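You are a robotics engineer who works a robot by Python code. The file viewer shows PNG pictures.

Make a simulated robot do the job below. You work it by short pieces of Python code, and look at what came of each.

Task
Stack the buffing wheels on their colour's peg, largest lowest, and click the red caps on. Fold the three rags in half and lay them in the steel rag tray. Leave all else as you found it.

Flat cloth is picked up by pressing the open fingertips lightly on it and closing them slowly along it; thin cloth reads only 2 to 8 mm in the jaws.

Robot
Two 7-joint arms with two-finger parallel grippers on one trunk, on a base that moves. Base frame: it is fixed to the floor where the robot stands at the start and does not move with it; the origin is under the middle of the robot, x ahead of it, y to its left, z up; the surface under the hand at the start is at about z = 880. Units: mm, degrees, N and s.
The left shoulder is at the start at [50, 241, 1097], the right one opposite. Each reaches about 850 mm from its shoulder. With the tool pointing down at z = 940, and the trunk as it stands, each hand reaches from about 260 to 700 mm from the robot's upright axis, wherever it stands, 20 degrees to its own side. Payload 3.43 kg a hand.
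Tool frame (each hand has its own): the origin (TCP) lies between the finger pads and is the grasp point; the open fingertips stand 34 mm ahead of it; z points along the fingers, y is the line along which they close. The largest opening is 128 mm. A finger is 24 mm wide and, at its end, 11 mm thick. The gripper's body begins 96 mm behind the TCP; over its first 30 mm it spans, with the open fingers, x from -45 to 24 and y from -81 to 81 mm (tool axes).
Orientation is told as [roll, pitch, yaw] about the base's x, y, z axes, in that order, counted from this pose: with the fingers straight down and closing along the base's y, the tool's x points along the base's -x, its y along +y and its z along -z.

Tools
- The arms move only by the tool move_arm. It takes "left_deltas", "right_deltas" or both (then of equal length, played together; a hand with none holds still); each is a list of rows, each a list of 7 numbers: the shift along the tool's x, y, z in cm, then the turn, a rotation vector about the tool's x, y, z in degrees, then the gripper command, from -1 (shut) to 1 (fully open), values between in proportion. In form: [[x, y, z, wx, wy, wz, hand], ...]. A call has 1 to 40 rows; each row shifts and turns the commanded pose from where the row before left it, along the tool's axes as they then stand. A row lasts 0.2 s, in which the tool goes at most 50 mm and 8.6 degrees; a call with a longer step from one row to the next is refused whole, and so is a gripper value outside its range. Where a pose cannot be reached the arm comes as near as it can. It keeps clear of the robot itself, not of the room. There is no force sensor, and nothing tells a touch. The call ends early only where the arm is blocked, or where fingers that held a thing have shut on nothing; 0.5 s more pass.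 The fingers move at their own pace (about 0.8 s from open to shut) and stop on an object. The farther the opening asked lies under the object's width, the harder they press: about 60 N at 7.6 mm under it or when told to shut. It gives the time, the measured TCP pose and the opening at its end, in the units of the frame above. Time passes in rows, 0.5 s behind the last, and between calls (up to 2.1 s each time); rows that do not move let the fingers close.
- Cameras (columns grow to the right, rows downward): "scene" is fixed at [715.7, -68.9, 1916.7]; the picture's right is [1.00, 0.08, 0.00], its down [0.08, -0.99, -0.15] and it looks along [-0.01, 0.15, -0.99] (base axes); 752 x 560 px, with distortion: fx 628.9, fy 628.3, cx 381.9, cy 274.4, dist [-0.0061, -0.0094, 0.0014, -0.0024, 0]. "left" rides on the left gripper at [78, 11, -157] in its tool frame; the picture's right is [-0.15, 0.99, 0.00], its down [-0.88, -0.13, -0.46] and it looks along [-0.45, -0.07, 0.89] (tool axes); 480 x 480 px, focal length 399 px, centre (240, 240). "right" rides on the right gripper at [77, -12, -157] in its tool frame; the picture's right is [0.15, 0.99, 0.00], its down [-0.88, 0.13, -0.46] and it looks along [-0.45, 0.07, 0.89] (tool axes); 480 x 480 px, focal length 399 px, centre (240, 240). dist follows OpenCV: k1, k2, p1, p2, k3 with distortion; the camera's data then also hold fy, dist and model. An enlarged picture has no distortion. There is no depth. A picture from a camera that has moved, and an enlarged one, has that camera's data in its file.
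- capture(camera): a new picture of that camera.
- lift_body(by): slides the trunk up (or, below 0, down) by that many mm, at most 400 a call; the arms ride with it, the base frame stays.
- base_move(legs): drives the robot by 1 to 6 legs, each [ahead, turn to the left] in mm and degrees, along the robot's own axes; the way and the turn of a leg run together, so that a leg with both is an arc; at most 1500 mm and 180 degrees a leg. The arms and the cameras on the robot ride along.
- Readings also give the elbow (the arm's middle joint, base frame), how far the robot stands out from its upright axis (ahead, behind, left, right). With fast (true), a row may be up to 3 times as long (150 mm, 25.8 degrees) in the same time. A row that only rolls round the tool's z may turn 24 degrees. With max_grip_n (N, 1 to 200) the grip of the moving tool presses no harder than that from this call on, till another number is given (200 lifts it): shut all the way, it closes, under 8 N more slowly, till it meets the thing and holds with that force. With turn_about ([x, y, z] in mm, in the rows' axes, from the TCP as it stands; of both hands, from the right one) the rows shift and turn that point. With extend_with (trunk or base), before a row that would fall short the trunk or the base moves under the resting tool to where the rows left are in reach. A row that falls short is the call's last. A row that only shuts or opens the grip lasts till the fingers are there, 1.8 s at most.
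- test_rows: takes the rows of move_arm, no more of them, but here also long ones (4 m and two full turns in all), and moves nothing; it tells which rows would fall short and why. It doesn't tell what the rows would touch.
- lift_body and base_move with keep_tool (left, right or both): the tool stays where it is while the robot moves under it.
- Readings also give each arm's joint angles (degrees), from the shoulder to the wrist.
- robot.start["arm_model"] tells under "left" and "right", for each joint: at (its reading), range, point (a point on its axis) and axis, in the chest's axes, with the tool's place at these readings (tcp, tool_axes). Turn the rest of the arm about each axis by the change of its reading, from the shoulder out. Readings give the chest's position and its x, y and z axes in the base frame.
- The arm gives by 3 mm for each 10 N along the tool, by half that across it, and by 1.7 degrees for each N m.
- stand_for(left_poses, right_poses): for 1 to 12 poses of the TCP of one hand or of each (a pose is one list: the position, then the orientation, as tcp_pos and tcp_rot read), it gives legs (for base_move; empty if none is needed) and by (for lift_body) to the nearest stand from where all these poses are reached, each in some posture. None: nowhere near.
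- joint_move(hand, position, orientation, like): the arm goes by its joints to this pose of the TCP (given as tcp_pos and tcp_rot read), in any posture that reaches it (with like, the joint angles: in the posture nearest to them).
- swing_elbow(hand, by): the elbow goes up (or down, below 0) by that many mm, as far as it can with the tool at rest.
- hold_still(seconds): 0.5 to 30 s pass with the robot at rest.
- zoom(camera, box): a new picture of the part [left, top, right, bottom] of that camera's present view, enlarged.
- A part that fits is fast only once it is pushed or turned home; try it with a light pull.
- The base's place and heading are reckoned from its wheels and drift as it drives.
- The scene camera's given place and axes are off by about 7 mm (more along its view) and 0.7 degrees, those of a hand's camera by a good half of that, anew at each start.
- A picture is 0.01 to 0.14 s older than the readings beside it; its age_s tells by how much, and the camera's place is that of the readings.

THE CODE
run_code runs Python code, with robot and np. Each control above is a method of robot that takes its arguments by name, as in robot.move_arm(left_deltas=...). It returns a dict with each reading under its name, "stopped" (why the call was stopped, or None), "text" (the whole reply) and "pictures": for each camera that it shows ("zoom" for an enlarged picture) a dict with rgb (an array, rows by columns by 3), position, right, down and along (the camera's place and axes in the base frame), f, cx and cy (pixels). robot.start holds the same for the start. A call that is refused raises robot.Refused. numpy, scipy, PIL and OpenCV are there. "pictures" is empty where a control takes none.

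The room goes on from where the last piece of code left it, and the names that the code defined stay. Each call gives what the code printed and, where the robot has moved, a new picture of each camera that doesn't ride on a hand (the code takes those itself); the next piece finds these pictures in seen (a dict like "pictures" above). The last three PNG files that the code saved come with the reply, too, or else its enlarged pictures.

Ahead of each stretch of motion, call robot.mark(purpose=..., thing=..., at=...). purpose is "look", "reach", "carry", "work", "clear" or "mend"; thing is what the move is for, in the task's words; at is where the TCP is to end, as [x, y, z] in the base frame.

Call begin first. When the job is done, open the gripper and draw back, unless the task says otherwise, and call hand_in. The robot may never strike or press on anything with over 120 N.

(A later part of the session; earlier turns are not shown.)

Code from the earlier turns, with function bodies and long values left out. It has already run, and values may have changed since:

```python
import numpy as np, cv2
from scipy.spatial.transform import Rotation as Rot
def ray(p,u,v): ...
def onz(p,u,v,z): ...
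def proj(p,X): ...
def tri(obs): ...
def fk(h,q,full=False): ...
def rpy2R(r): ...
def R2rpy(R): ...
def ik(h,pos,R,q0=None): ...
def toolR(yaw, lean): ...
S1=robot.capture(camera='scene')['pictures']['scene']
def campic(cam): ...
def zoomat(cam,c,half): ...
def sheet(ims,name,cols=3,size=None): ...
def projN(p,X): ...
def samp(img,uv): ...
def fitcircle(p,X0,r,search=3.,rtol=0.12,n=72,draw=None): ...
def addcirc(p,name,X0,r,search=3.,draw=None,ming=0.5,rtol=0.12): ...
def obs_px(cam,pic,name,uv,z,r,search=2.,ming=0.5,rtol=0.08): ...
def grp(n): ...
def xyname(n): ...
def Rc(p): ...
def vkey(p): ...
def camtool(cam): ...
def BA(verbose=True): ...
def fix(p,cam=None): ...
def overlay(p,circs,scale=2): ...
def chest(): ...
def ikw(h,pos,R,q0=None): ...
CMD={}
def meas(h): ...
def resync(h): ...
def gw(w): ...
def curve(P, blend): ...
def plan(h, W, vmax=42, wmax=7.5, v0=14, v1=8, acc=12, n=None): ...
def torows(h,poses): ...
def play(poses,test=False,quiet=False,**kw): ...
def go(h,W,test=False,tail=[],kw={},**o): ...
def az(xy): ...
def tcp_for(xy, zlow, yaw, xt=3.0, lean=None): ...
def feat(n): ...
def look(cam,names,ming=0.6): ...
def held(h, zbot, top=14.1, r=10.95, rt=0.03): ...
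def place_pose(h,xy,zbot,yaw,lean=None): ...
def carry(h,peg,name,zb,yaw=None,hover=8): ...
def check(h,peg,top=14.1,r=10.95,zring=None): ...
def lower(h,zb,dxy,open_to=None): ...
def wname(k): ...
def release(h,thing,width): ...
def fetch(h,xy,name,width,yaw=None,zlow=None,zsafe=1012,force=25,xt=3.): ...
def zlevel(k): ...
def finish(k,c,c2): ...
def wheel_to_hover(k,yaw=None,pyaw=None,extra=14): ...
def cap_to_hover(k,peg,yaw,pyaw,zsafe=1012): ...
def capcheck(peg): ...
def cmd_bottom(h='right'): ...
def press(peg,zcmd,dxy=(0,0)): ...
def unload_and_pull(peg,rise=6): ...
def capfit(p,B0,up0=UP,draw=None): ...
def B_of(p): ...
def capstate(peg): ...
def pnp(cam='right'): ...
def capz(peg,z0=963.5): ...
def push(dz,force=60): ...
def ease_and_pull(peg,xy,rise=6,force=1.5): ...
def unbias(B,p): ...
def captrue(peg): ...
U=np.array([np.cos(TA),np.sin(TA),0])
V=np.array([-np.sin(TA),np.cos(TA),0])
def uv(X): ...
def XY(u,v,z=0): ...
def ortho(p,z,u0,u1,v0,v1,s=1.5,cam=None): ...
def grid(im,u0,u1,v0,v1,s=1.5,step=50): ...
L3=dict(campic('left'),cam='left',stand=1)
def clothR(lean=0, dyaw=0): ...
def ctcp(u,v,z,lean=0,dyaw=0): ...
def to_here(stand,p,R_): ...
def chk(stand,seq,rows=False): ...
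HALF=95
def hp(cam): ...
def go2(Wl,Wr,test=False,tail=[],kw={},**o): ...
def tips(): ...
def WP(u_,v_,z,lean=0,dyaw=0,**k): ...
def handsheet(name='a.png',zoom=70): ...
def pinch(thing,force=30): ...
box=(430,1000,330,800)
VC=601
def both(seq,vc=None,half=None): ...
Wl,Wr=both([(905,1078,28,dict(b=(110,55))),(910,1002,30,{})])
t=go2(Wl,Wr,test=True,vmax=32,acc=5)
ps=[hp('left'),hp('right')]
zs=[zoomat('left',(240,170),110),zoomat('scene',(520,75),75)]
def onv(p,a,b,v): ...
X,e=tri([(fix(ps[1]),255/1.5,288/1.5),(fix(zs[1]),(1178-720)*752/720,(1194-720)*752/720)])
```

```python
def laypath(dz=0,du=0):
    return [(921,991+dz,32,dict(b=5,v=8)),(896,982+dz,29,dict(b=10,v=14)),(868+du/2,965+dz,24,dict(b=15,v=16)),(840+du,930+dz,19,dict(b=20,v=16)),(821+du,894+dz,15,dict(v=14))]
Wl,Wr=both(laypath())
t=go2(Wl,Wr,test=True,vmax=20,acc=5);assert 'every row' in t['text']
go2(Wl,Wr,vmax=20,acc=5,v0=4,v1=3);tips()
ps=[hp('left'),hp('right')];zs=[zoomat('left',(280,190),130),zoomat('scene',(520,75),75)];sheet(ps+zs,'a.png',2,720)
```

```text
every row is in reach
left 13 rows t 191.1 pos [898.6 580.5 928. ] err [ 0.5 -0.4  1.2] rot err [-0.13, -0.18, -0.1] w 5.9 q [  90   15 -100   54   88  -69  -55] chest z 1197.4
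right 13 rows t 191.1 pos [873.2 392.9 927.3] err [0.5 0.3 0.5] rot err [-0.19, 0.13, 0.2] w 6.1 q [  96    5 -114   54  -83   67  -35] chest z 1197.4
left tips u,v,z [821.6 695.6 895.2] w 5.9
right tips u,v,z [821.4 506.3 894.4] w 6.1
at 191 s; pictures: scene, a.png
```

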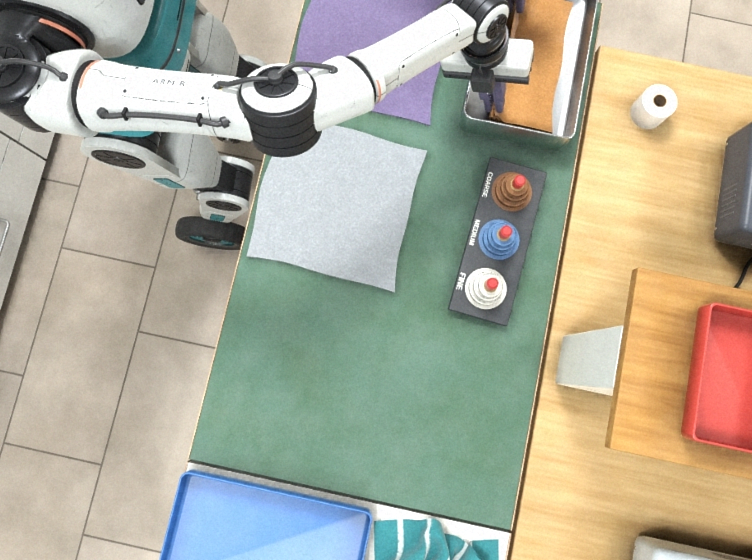

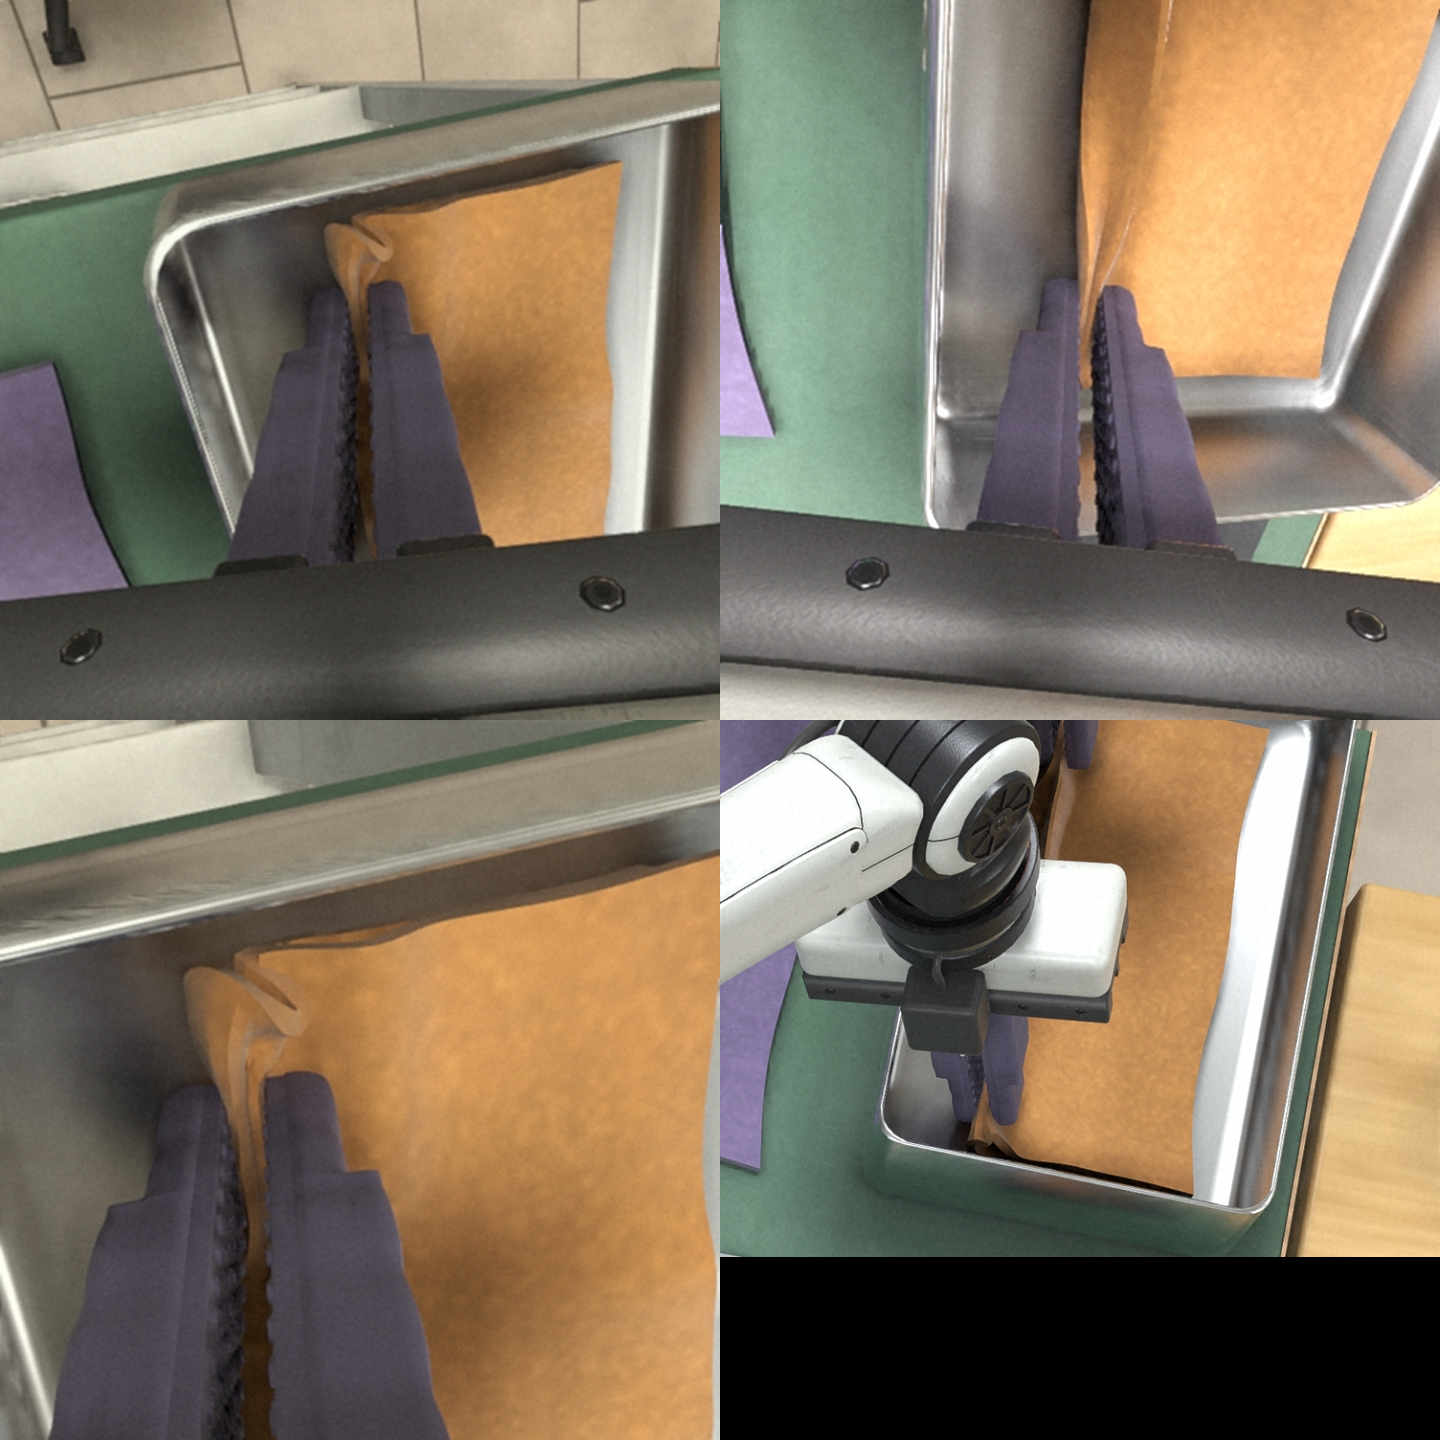

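```python
def letgo(thing,dz=0,du=0,w=18):
    robot.mark(purpose='clear',thing=thing,at=ctcp(800,VC-HALF,1000,12)[0].tolist())
    play({h:[dict(CMD[h],g=gw(w))] for h in('left','right')},quiet=True)
    Wl,Wr=both([(812+du,901+dz,11,dict(b=5,v=7)),(806+du,925+dz,11,dict(b=10,v=14)),(800,1000,12,{})])
    t=go2(Wl,Wr,test=True,vmax=30,acc=8);assert 'every row' in t['text']
    go2(Wl,Wr,vmax=30,acc=8,v0=4,v1=10);tips()
letgo('orange rag')
def traysheet(z=890):
    ps=[hp('left'),hp('right')];sz=zoomat('scene',(520,75),75);box=(750,970,440,765)
    sheet([grid(ortho(x,z,*box,s=2.5),*box,s=2.5) for x in ps+[sz]],'b.png',3)
    sheet(ps+[zoomat('left',(300,150),110),sz],'a.png',2,720);return ps
ps=traysheet()
```

```text
every row is in reach
left 9 rows t 194.1 pos [ 879.5  583.7 1033.6] err [0.5 0.2 0.3] rot err [0.15, 0.38, -0.1] w 18.0 q [100  16 -97  56  94 -83 -56] chest z 1197.3
right 9 rows t 194.1 pos [ 853.5  395.  1033.8] err [-0.1 -0.2  0.5] rot err [0.1, -0.01, 0.1] w 18.2 q [ 106    7 -108   56  -77   79  -37] chest z 1197.3
left tips u,v,z [ 800.2  696.3 1000.3] w 18.0
right tips u,v,z [ 799.9  505.9 1000.5] w 18.2
at 194 s; pictures: scene, b.png, a.png
```

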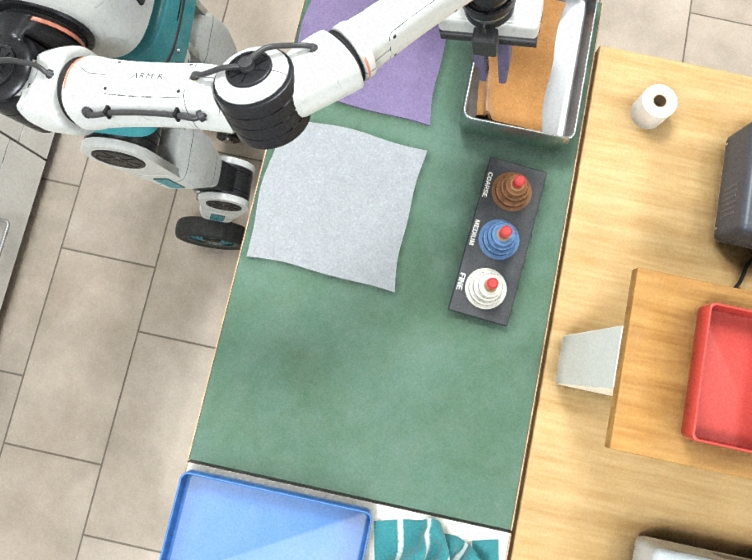

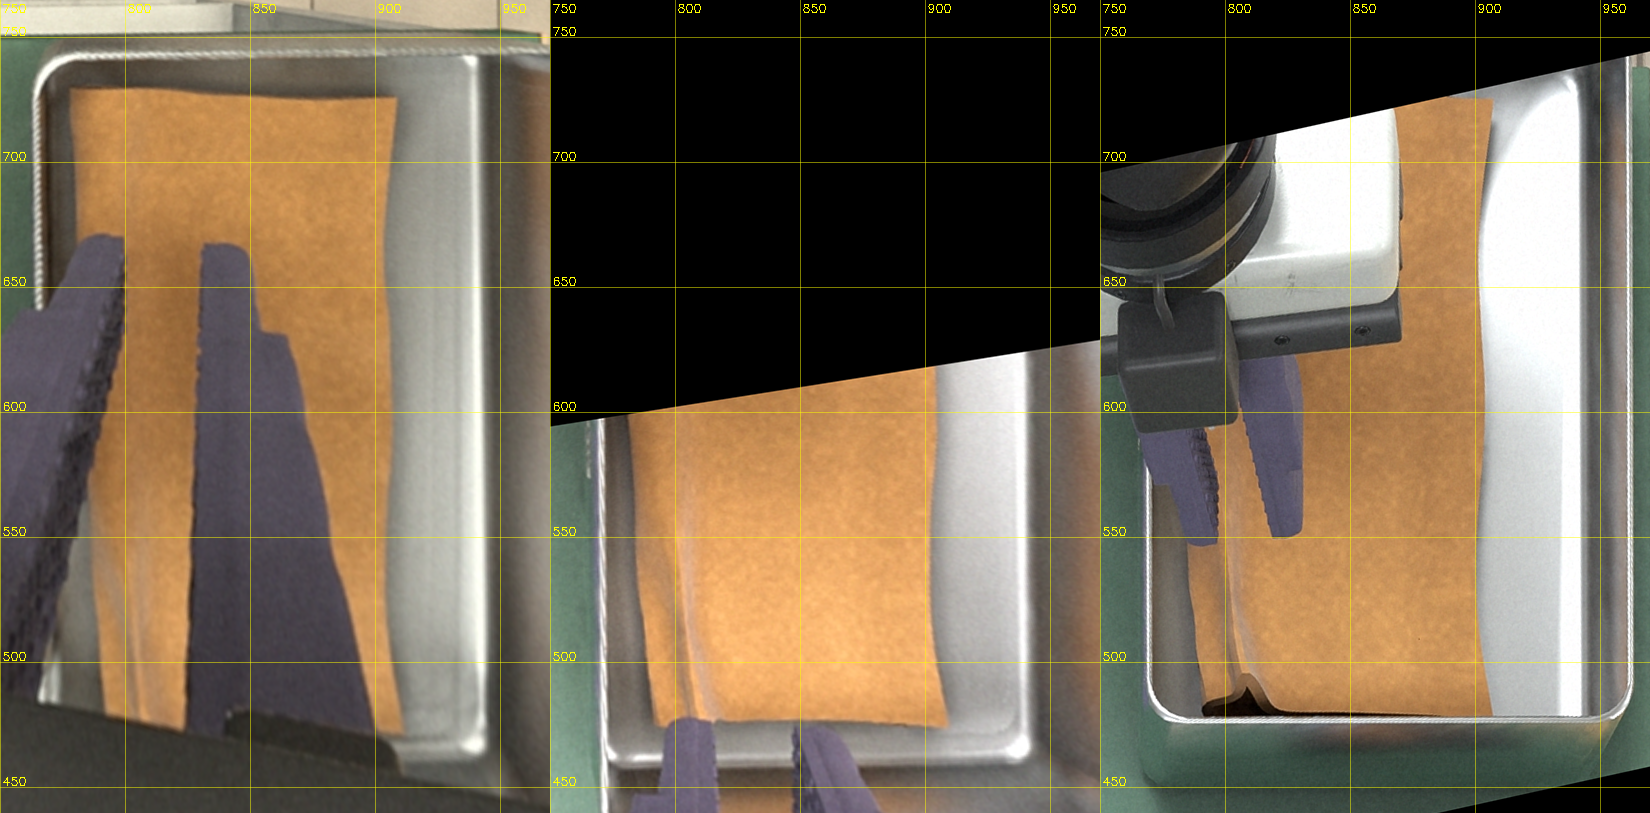

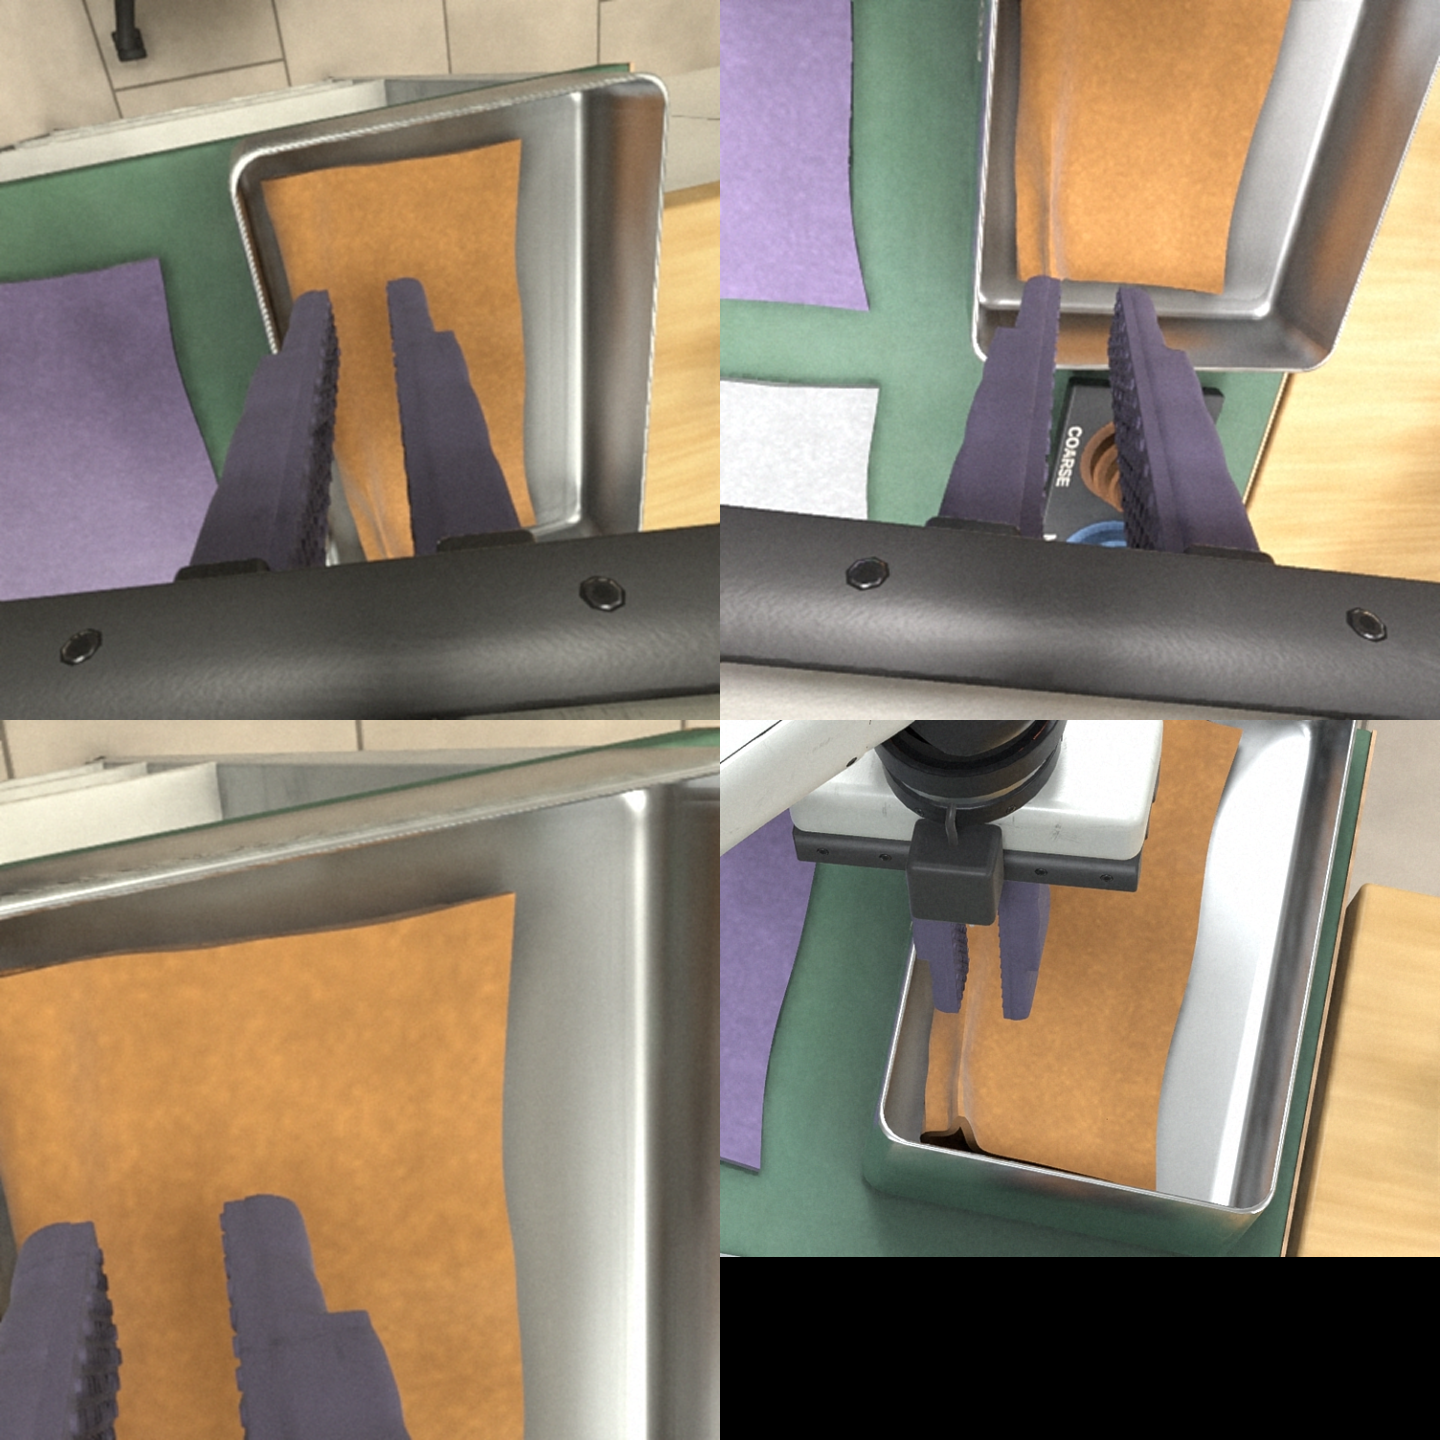

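```python
OPEN=46
PL,PR=(597.5,378),(594,188)
Wl=[WP(700,640,1010,6,0,b=80),WP(*PL,1000,0,-1,b=(110,45),g=gw(OPEN)),WP(*PL,940,0,-1)]
Wr=[WP(698,450,1010,6,0,b=80),WP(*PR,1000,0,-1,b=(110,45),g=gw(OPEN)),WP(*PR,940,0,-1)]
t=go2(Wl,Wr,test=True);assert 'every row' in t['text']
robot.mark(purpose='reach',thing='grey rag',at=ctcp(*PR,883)[0].tolist())
go2(Wl,Wr,v0=10,v1=8,acc=9);tips()
ps=[hp('left'),hp('right')];box=(440,750,120,440)
sheet([grid(ortho(x,884,*box,s=2.5),*box,s=2.5) for x in ps],'a.png',2)
sheet([zoomat('scene',(500,112),24),zoomat('scene',(520,75),75)],'b.png',2)
```

```text
left hand would fall short: row 11, 12 (row 11: the arm would meet the robot's body; short by 5.0 mm and 0.0 degrees; no clear posture reaches the last pose from here; it does with the base 100.0 mm ahead and 0.0 to the left; it does with the tool turned by [-2.0, -15.0, 0.0] degrees about the base axes; with extend_with the robot looks for a place from which the rows are in reach)
Traceback (most recent call last):
  File "code64", line 6, in <module>
    t=go2(Wl,Wr,test=True);assert 'every row' in t['text']
                                  ^^^^^^^^^^^^^^^^^^^^^^^^
AssertionError
at 194 s; pictures: scene
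```

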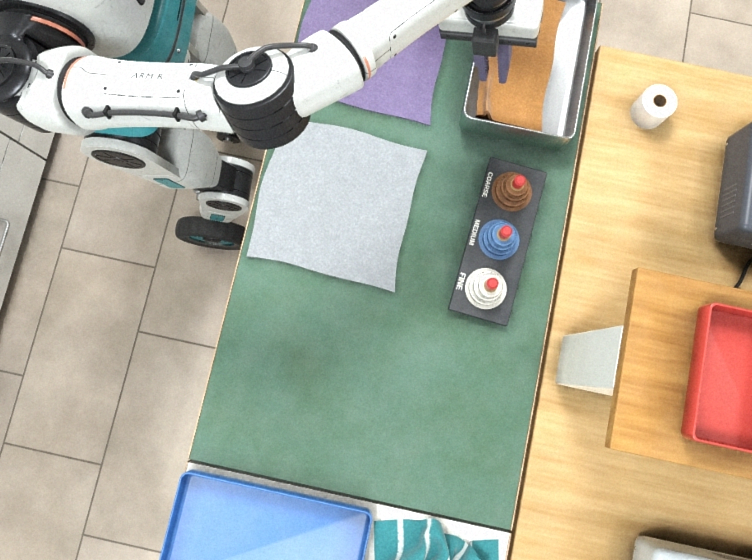

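```python
for vl in(390,393):
    PL=(597.5,vl)
    Wl=[WP(700,640,1010,6,0,b=80),WP(*PL,1000,0,-1,b=(110,45),g=gw(OPEN)),WP(*PL,940,0,-1)]
    go2(Wl+[WP(*PL,882,0,-1,b=0),WP(*PL,1040,0,-1)],Wr+[WP(*PR,882,0,-1,b=0),WP(*PR,1040,0,-1)],test=True)
```

```text
left hand would fall short: row 18 (row 18: the arm would meet the robot's body; short by 11.0 mm and 0.0 degrees; no clear posture reaches the last pose from here; it does with the base 100.0 mm ahead and 0.0 to the left; it does with the tool turned by [-2.0, -15.0, 0.0] degrees about the base axes; with extend_with the robot looks for a place from which the rows are in reach)
every row is in reach
at 194 s; pictures: scene
```

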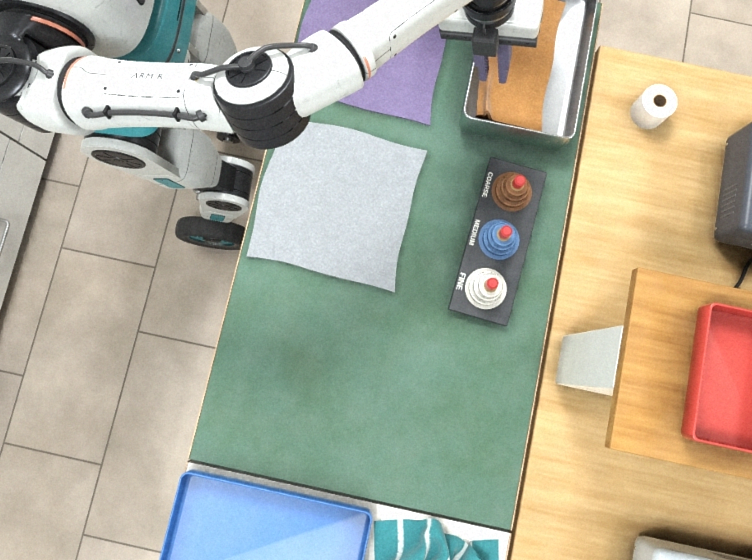

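```python
def WT(u_,v_,z,tilt,dyaw=-1,**k):
    R_=Rot.from_rotvec(-U*np.radians(tilt)).as_matrix()@clothR(0,dyaw);return dict(p=XY(u_,v_,z)-34*R_[:,2],R=R_,**k)
PL=(597.5,388);PR=(594,186)
Wl=[WP(700,640,1010,6,0,b=80),WT(*PL,1000,4,b=(110,45),g=gw(OPEN)),WT(*PL,940,4)]
Wr=[WP(698,446,1010,6,0,b=80),WP(*PR,1000,0,-1,b=(110,45),g=gw(OPEN)),WP(*PR,940,0,-1)]
t=go2(Wl+[WT(*PL,882,4,b=0),WT(*PL,1040,4)],Wr+[WP(*PR,882,0,-1,b=0),WP(*PR,1040,0,-1)],test=True);assert 'every row' in t['text']
robot.mark(purpose='reach',thing='grey rag',at=ctcp(*PR,883)[0].tolist())
go2(Wl,Wr,v0=10,v1=8,acc=9);tips()
ps=[hp('left'),hp('right')];box=(440,750,120,440)
sheet([grid(ortho(x,884,*box,s=2.5),*box,s=2.5) for x in ps],'a.png',2)
sheet([zoomat('scene',(500,100),40),zoomat('scene',(520,75),75)],'b.png',2)
```

```text
every row is in reach
left 14 rows t 197.4 pos [645.  306.9 973.5] err [ 0.6  0.1 -0.4] rot err [-0.12, -0.11, -0.09] w 45.7 q [ 96 -13 -96  68  99 -82 -17] chest z 1196.5
right 14 rows t 197.4 pos [613.9 104.2 973.9] err [ 0.3 -0.5 -0.1] rot err [0.08, -0.11, -0.0] w 46.1 q [ 117   74 -119  116  -84   85  -44] chest z 1196.5
left tips u,v,z [598.1 388.1 939.6] w 45.7
right tips u,v,z [594.5 185.6 939.9] w 46.1
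at 197 s; pictures: scene, a.png, b.png
```

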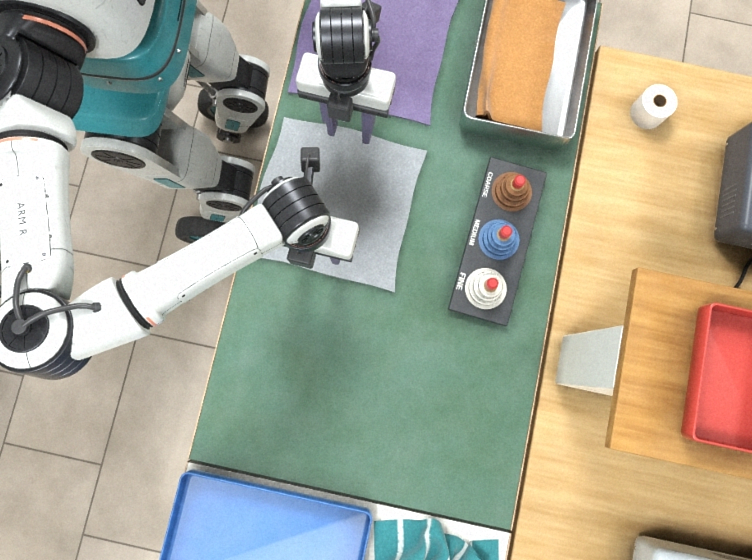

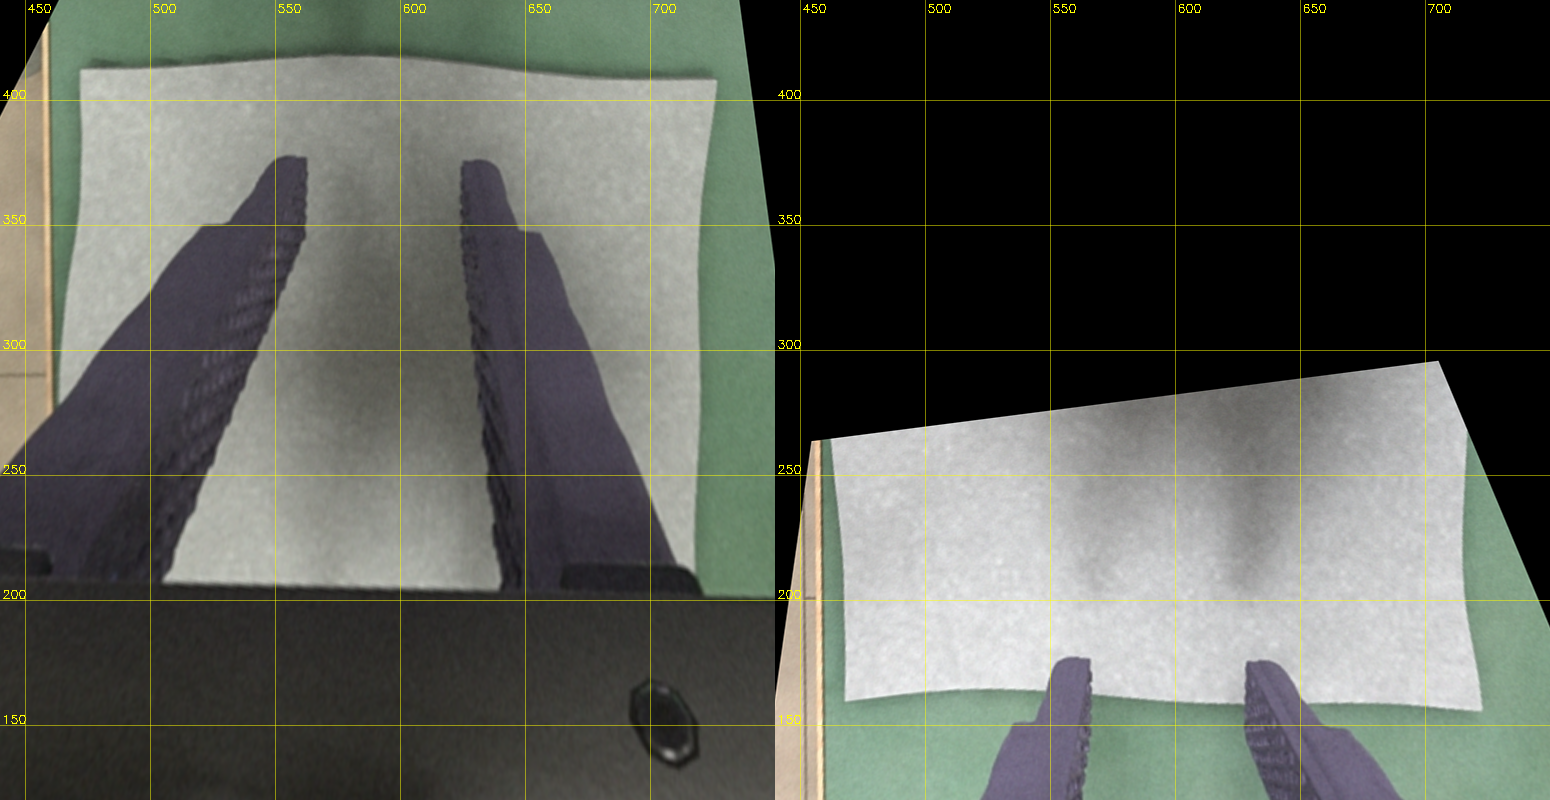

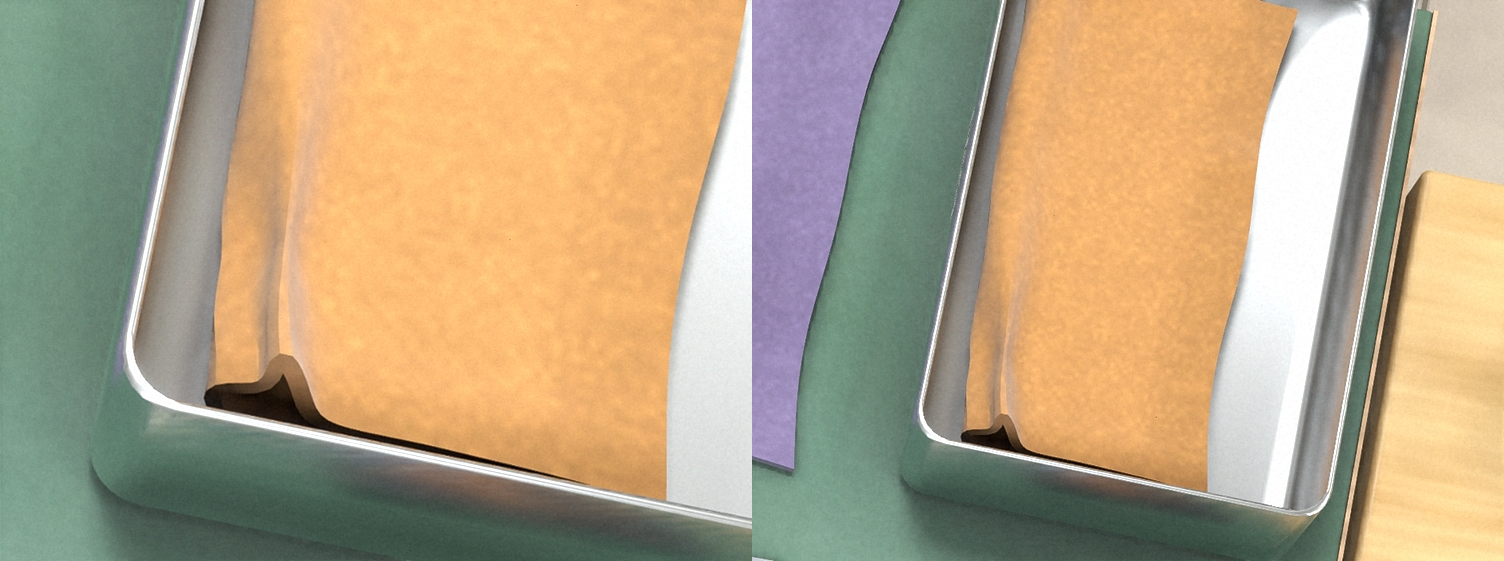

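```python
PL=(601,389);PR=(597.5,186)
go2([WT(*PL,898,4,b=8),WT(*PL,883.1,4,v=7)],[WP(*PR,898,0,-1,b=8),WP(*PR,882.2,0,-1,v=7)],v0=8,v1=2.5,acc=8);tips()
robot.mark(purpose='work',thing='grey rag',at=CMD['right']['p'].tolist())
try: play({h:[dict(CMD[h],g=-1)] for h in('left','right')},max_grip_n=7.9)
except RuntimeError: pass
tips();ps=handsheet(zoom=100)
```

```text
left 6 rows t 199.1 pos [648.4 307.2 918.8] err [ 0.4 -0.1  1.8] rot err [-0.12, -0.11, -0.09] w 45.7 q [  92  -14 -100   67   97  -77  -18] chest z 1196.8
right 6 rows t 199.1 pos [617.7 104.5 918. ] err [0.7 0.2 1.8] rot err [0.1, -0.02, -0.0] w 46.1 q [ 111   72 -123  114  -89   76  -43] chest z 1196.8
left tips u,v,z [601.5 388.9 884.9] w 45.7
right tips u,v,z [598.1 186.4 884. ] w 46.1
left 1 rows t 203.2 pos [647.8 306.8 918.7] err [-0.2 -0.5  1.7] rot err [-0.22, -0.1, 0.11] w 4.5 q [  91  -14 -100   67   97  -77  -17] chest z 1196.5
right 1 rows t 203.2 pos [618.8 104.5 918.1] err [1.8 0.2 1.9] rot err [-0.33, -0.15, 0.1] w 7.6 q [ 111   72 -122  114  -90   76  -43] chest z 1196.5
left tips u,v,z [600.9 388.3 884.8] w 4.5
right tips u,v,z [599.3 186.3 884.1] w 7.6
at 203 s; pictures: scene, a.png
```

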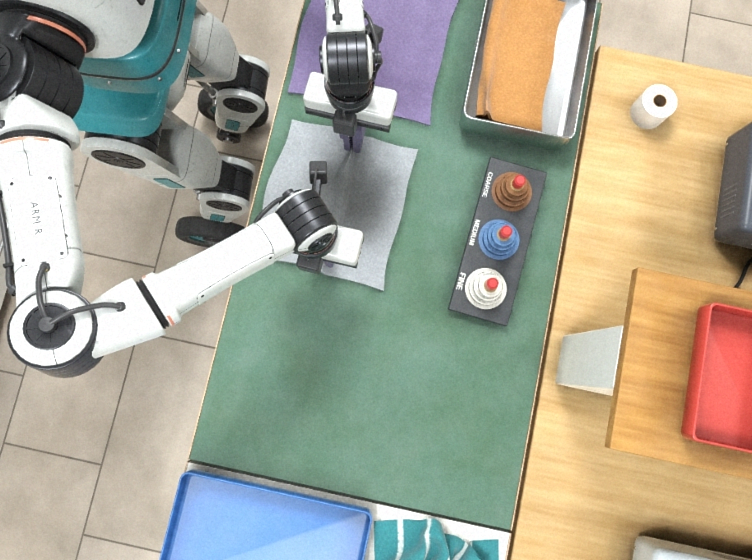

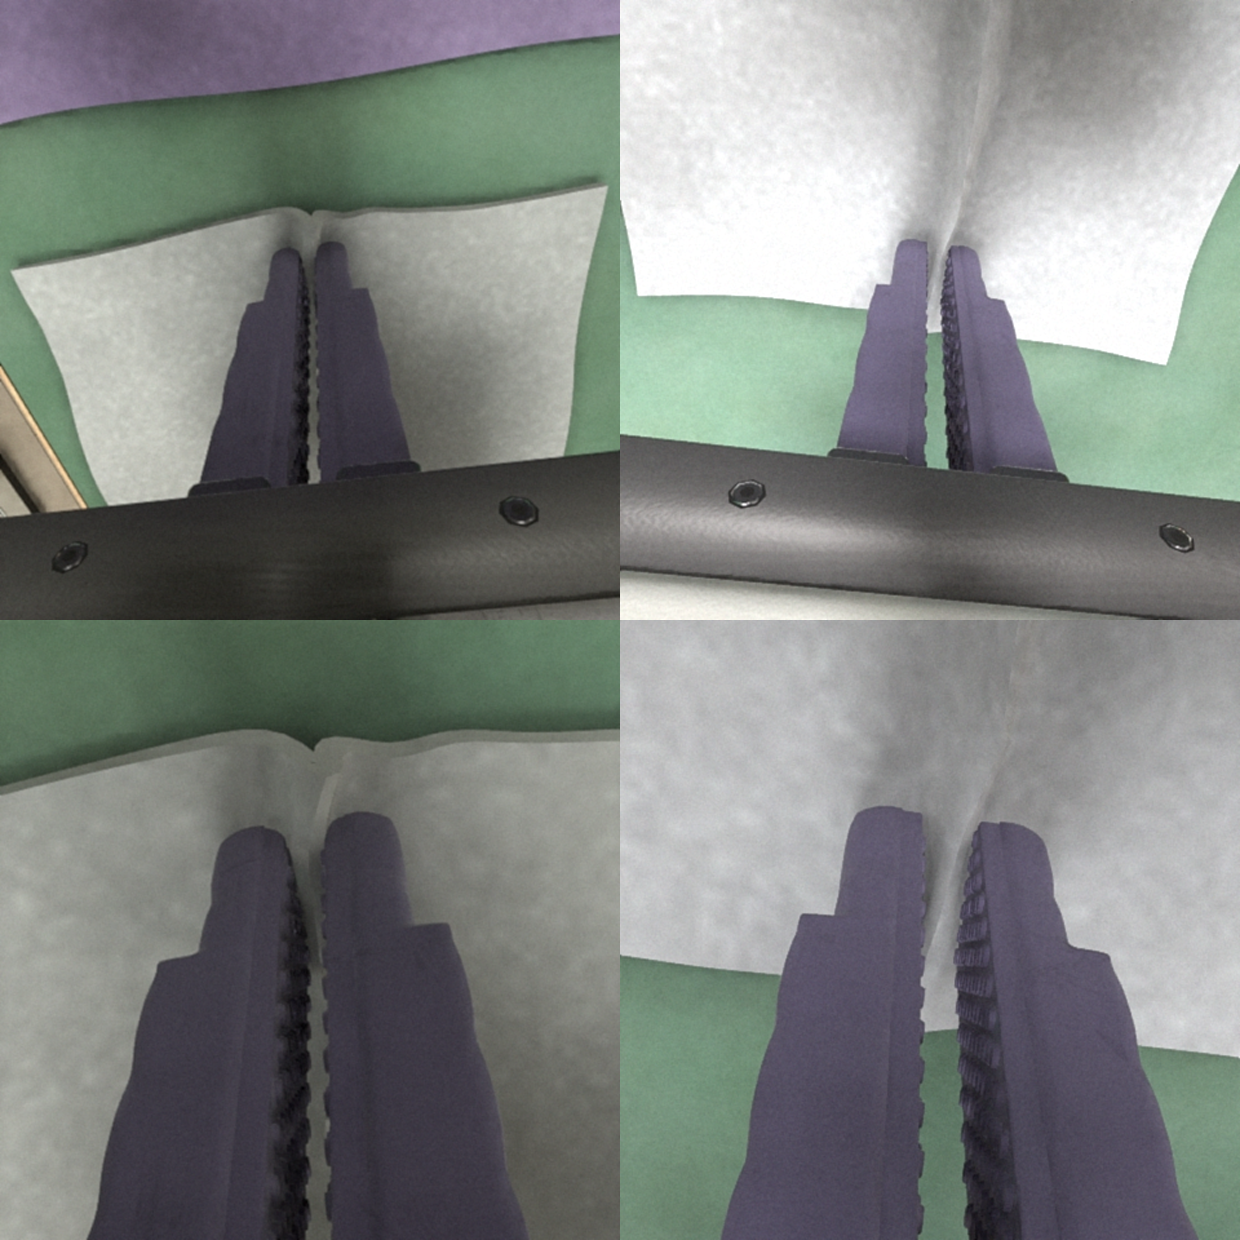

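```python
box=(440,750,120,440)
sheet([grid(ortho(x,884,*box,s=2.5),*box,s=2.5) for x in ps],'a.png',2)
k=480/620
print([uv(onz(fix(ps[0]),a*k,b*k,884)) for a,b in((11,270),(608,185))],[uv(onz(fix(ps[1]),a*k,b*k,884)) for a,b in((637-620,296),(1167-620,365))])
```

```text
[array([484.9, 410.5]), array([710.6, 405.9])] [array([479.9, 159.3]), array([705.1, 154.2])]
at 203 s; pictures: a.png
```

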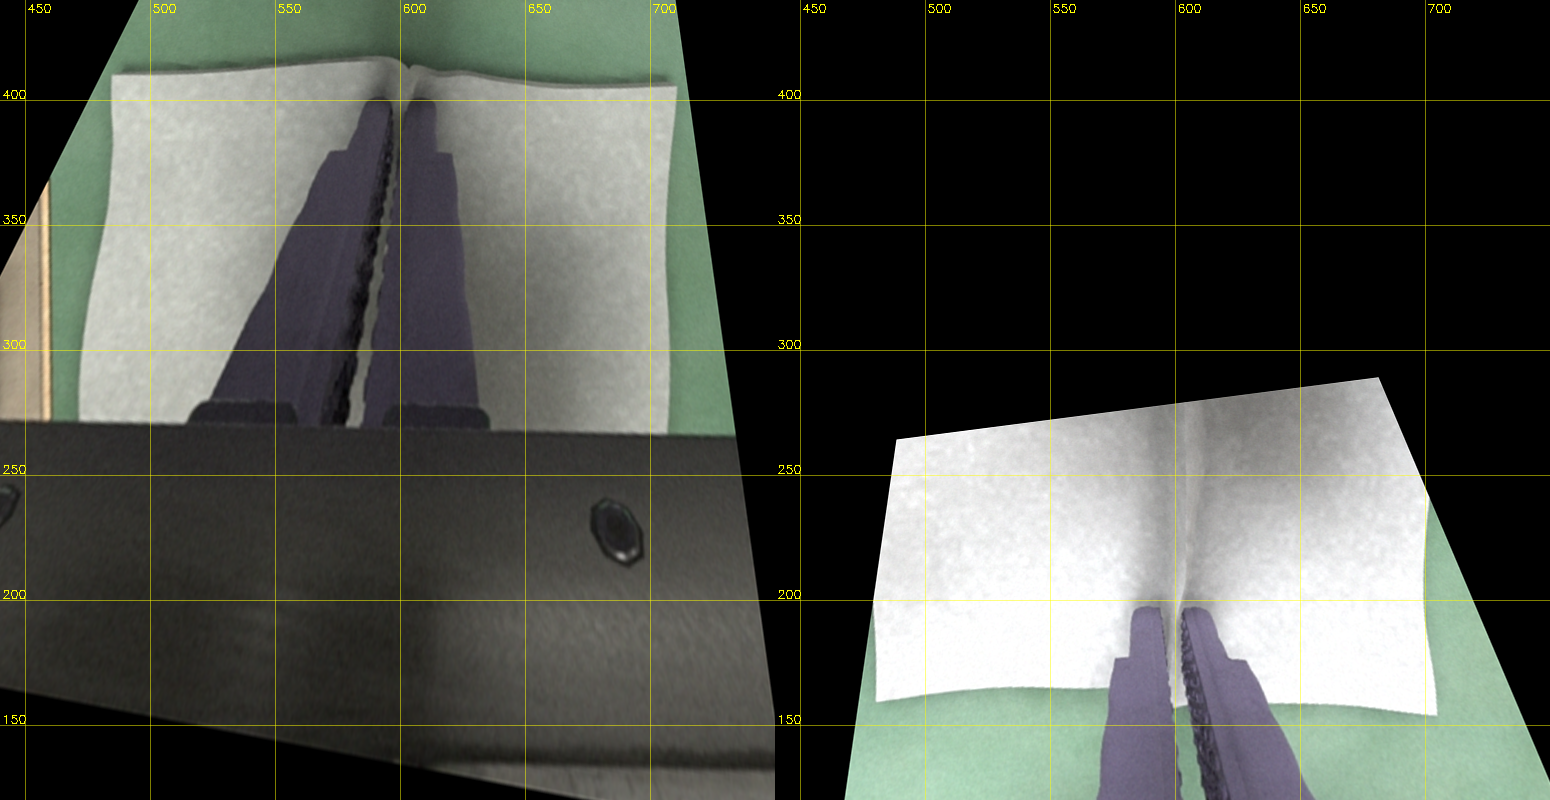

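```python
robot.mark(purpose='work',thing='grey rag',at=ctcp(*PR,1040)[0].tolist())
Wl=[WT(*PL,1000,4,v=22,b=30),WP(605,412,1050,0,-1)];Wr=[WP(*PR,1000,0,-1,v=22,b=30),WP(601.5,209,1050,0,-1)]
t=go2(Wl,Wr,test=True,v0=1,v1=6,acc=4);assert 'every row' in t['text']
go2(Wl,Wr,v0=1,v1=6,acc=4,vmax=24,kw=dict(max_grip_n=30));tips()
ps=[hp('left'),hp('right')];sheet(ps+[zoomat('left',(240,180),90),zoomat('scene',(335,190),90)],'a.png',2,620)
```

```text
every row is in reach
left 12 rows t 206.1 pos [ 654.9  326.8 1084.7] err [ 0.2 -0.4  0.7] rot err [0.17, -0.23, -0.0] w 4.1 q [108 -14 -90  61 107 -95 -21] chest z 1196.9
right 12 rows t 206.1 pos [ 624.7  126.4 1084.2] err [ 0.6 -0.1  0.2] rot err [0.18, -0.13, 0.1] w 4.3 q [ 127   67 -111  110  -72   98  -42] chest z 1196.9
left tips u,v,z [ 605.3  411.7 1050.7] w 4.1
right tips u,v,z [ 602.2  209.1 1050.2] w 4.3
at 207 s; pictures: scene, a.png
```

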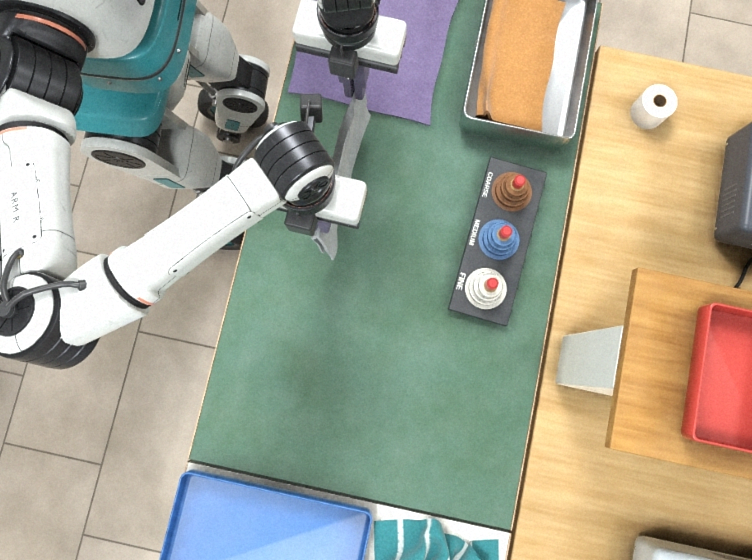

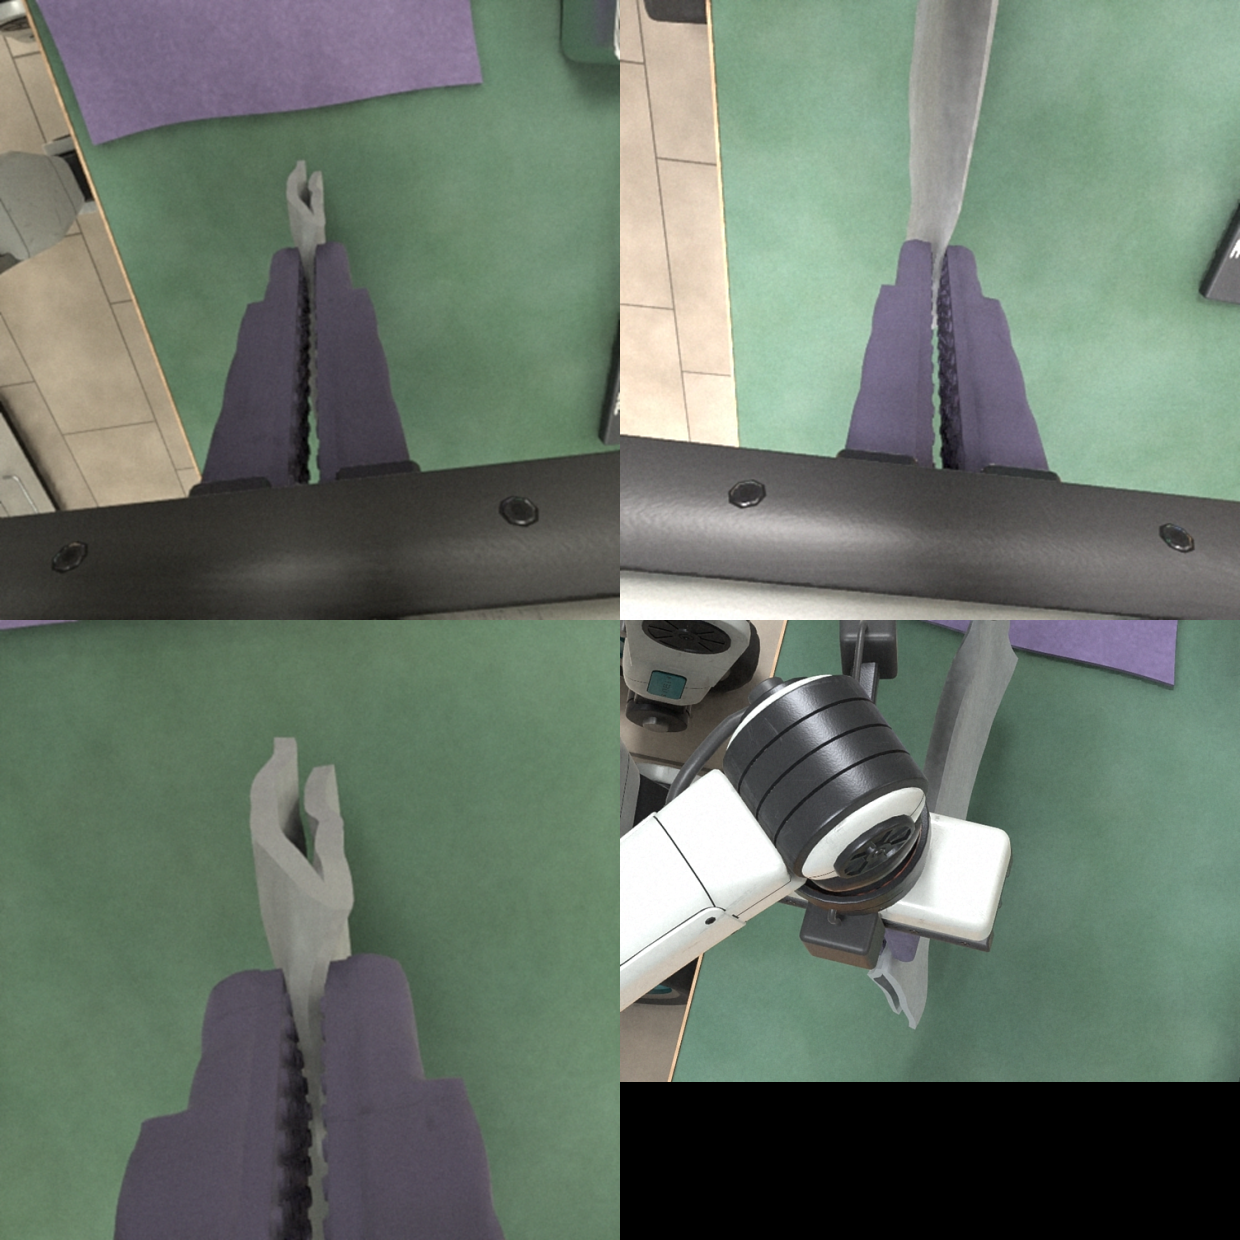

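```python
HALF=101.4;VC=603
robot.mark(purpose='carry',thing='grey rag',at=ctcp(820,VC-HALF,902,15)[0].tolist())
Wl=[WP(690,VC+HALF-40,1092,6,b=130),WP(908,VC+HALF,1092,30,b=(100,50)),WP(915,VC+HALF,1022,32)]
Wr=[WP(690,VC-HALF-40,1092,6,b=130),WP(908,VC-HALF,1092,30,b=(100,50)),WP(915,VC-HALF,1022,32)]
t=go2(Wl,Wr,test=True,vmax=34,acc=5);assert 'every row' in t['text']
go2(Wl,Wr,vmax=34,acc=5,v0=5,v1=3);tips()
ps=[hp('left'),hp('right')];zs=[zoomat('left',(220,170),110),zoomat('scene',(520,75),75)];sheet(ps+zs,'a.png',2,720)
```

```text
every row is in reach
left 21 rows t 211.3 pos [ 983.2  577.2 1050.8] err [-0.1 -0.7 -0. ] rot err [0.1, -0.01, 0.0] w 4.1 q [ 97  11 -95  43  82 -64 -61] chest z 1196.1
right 21 rows t 211.3 pos [ 956.4  376.5 1050.7] err [ 0.3 -0.4 -0.1] rot err [0.11, 0.09, 0.0] w 4.1 q [ 104    2 -113   44  -88   64  -39] chest z 1196.1
left tips u,v,z [ 915.   703.8 1022. ] w 4.1
right tips u,v,z [ 915.3  501.3 1021.8] w 4.1
at 212 s; pictures: scene, a.png
```

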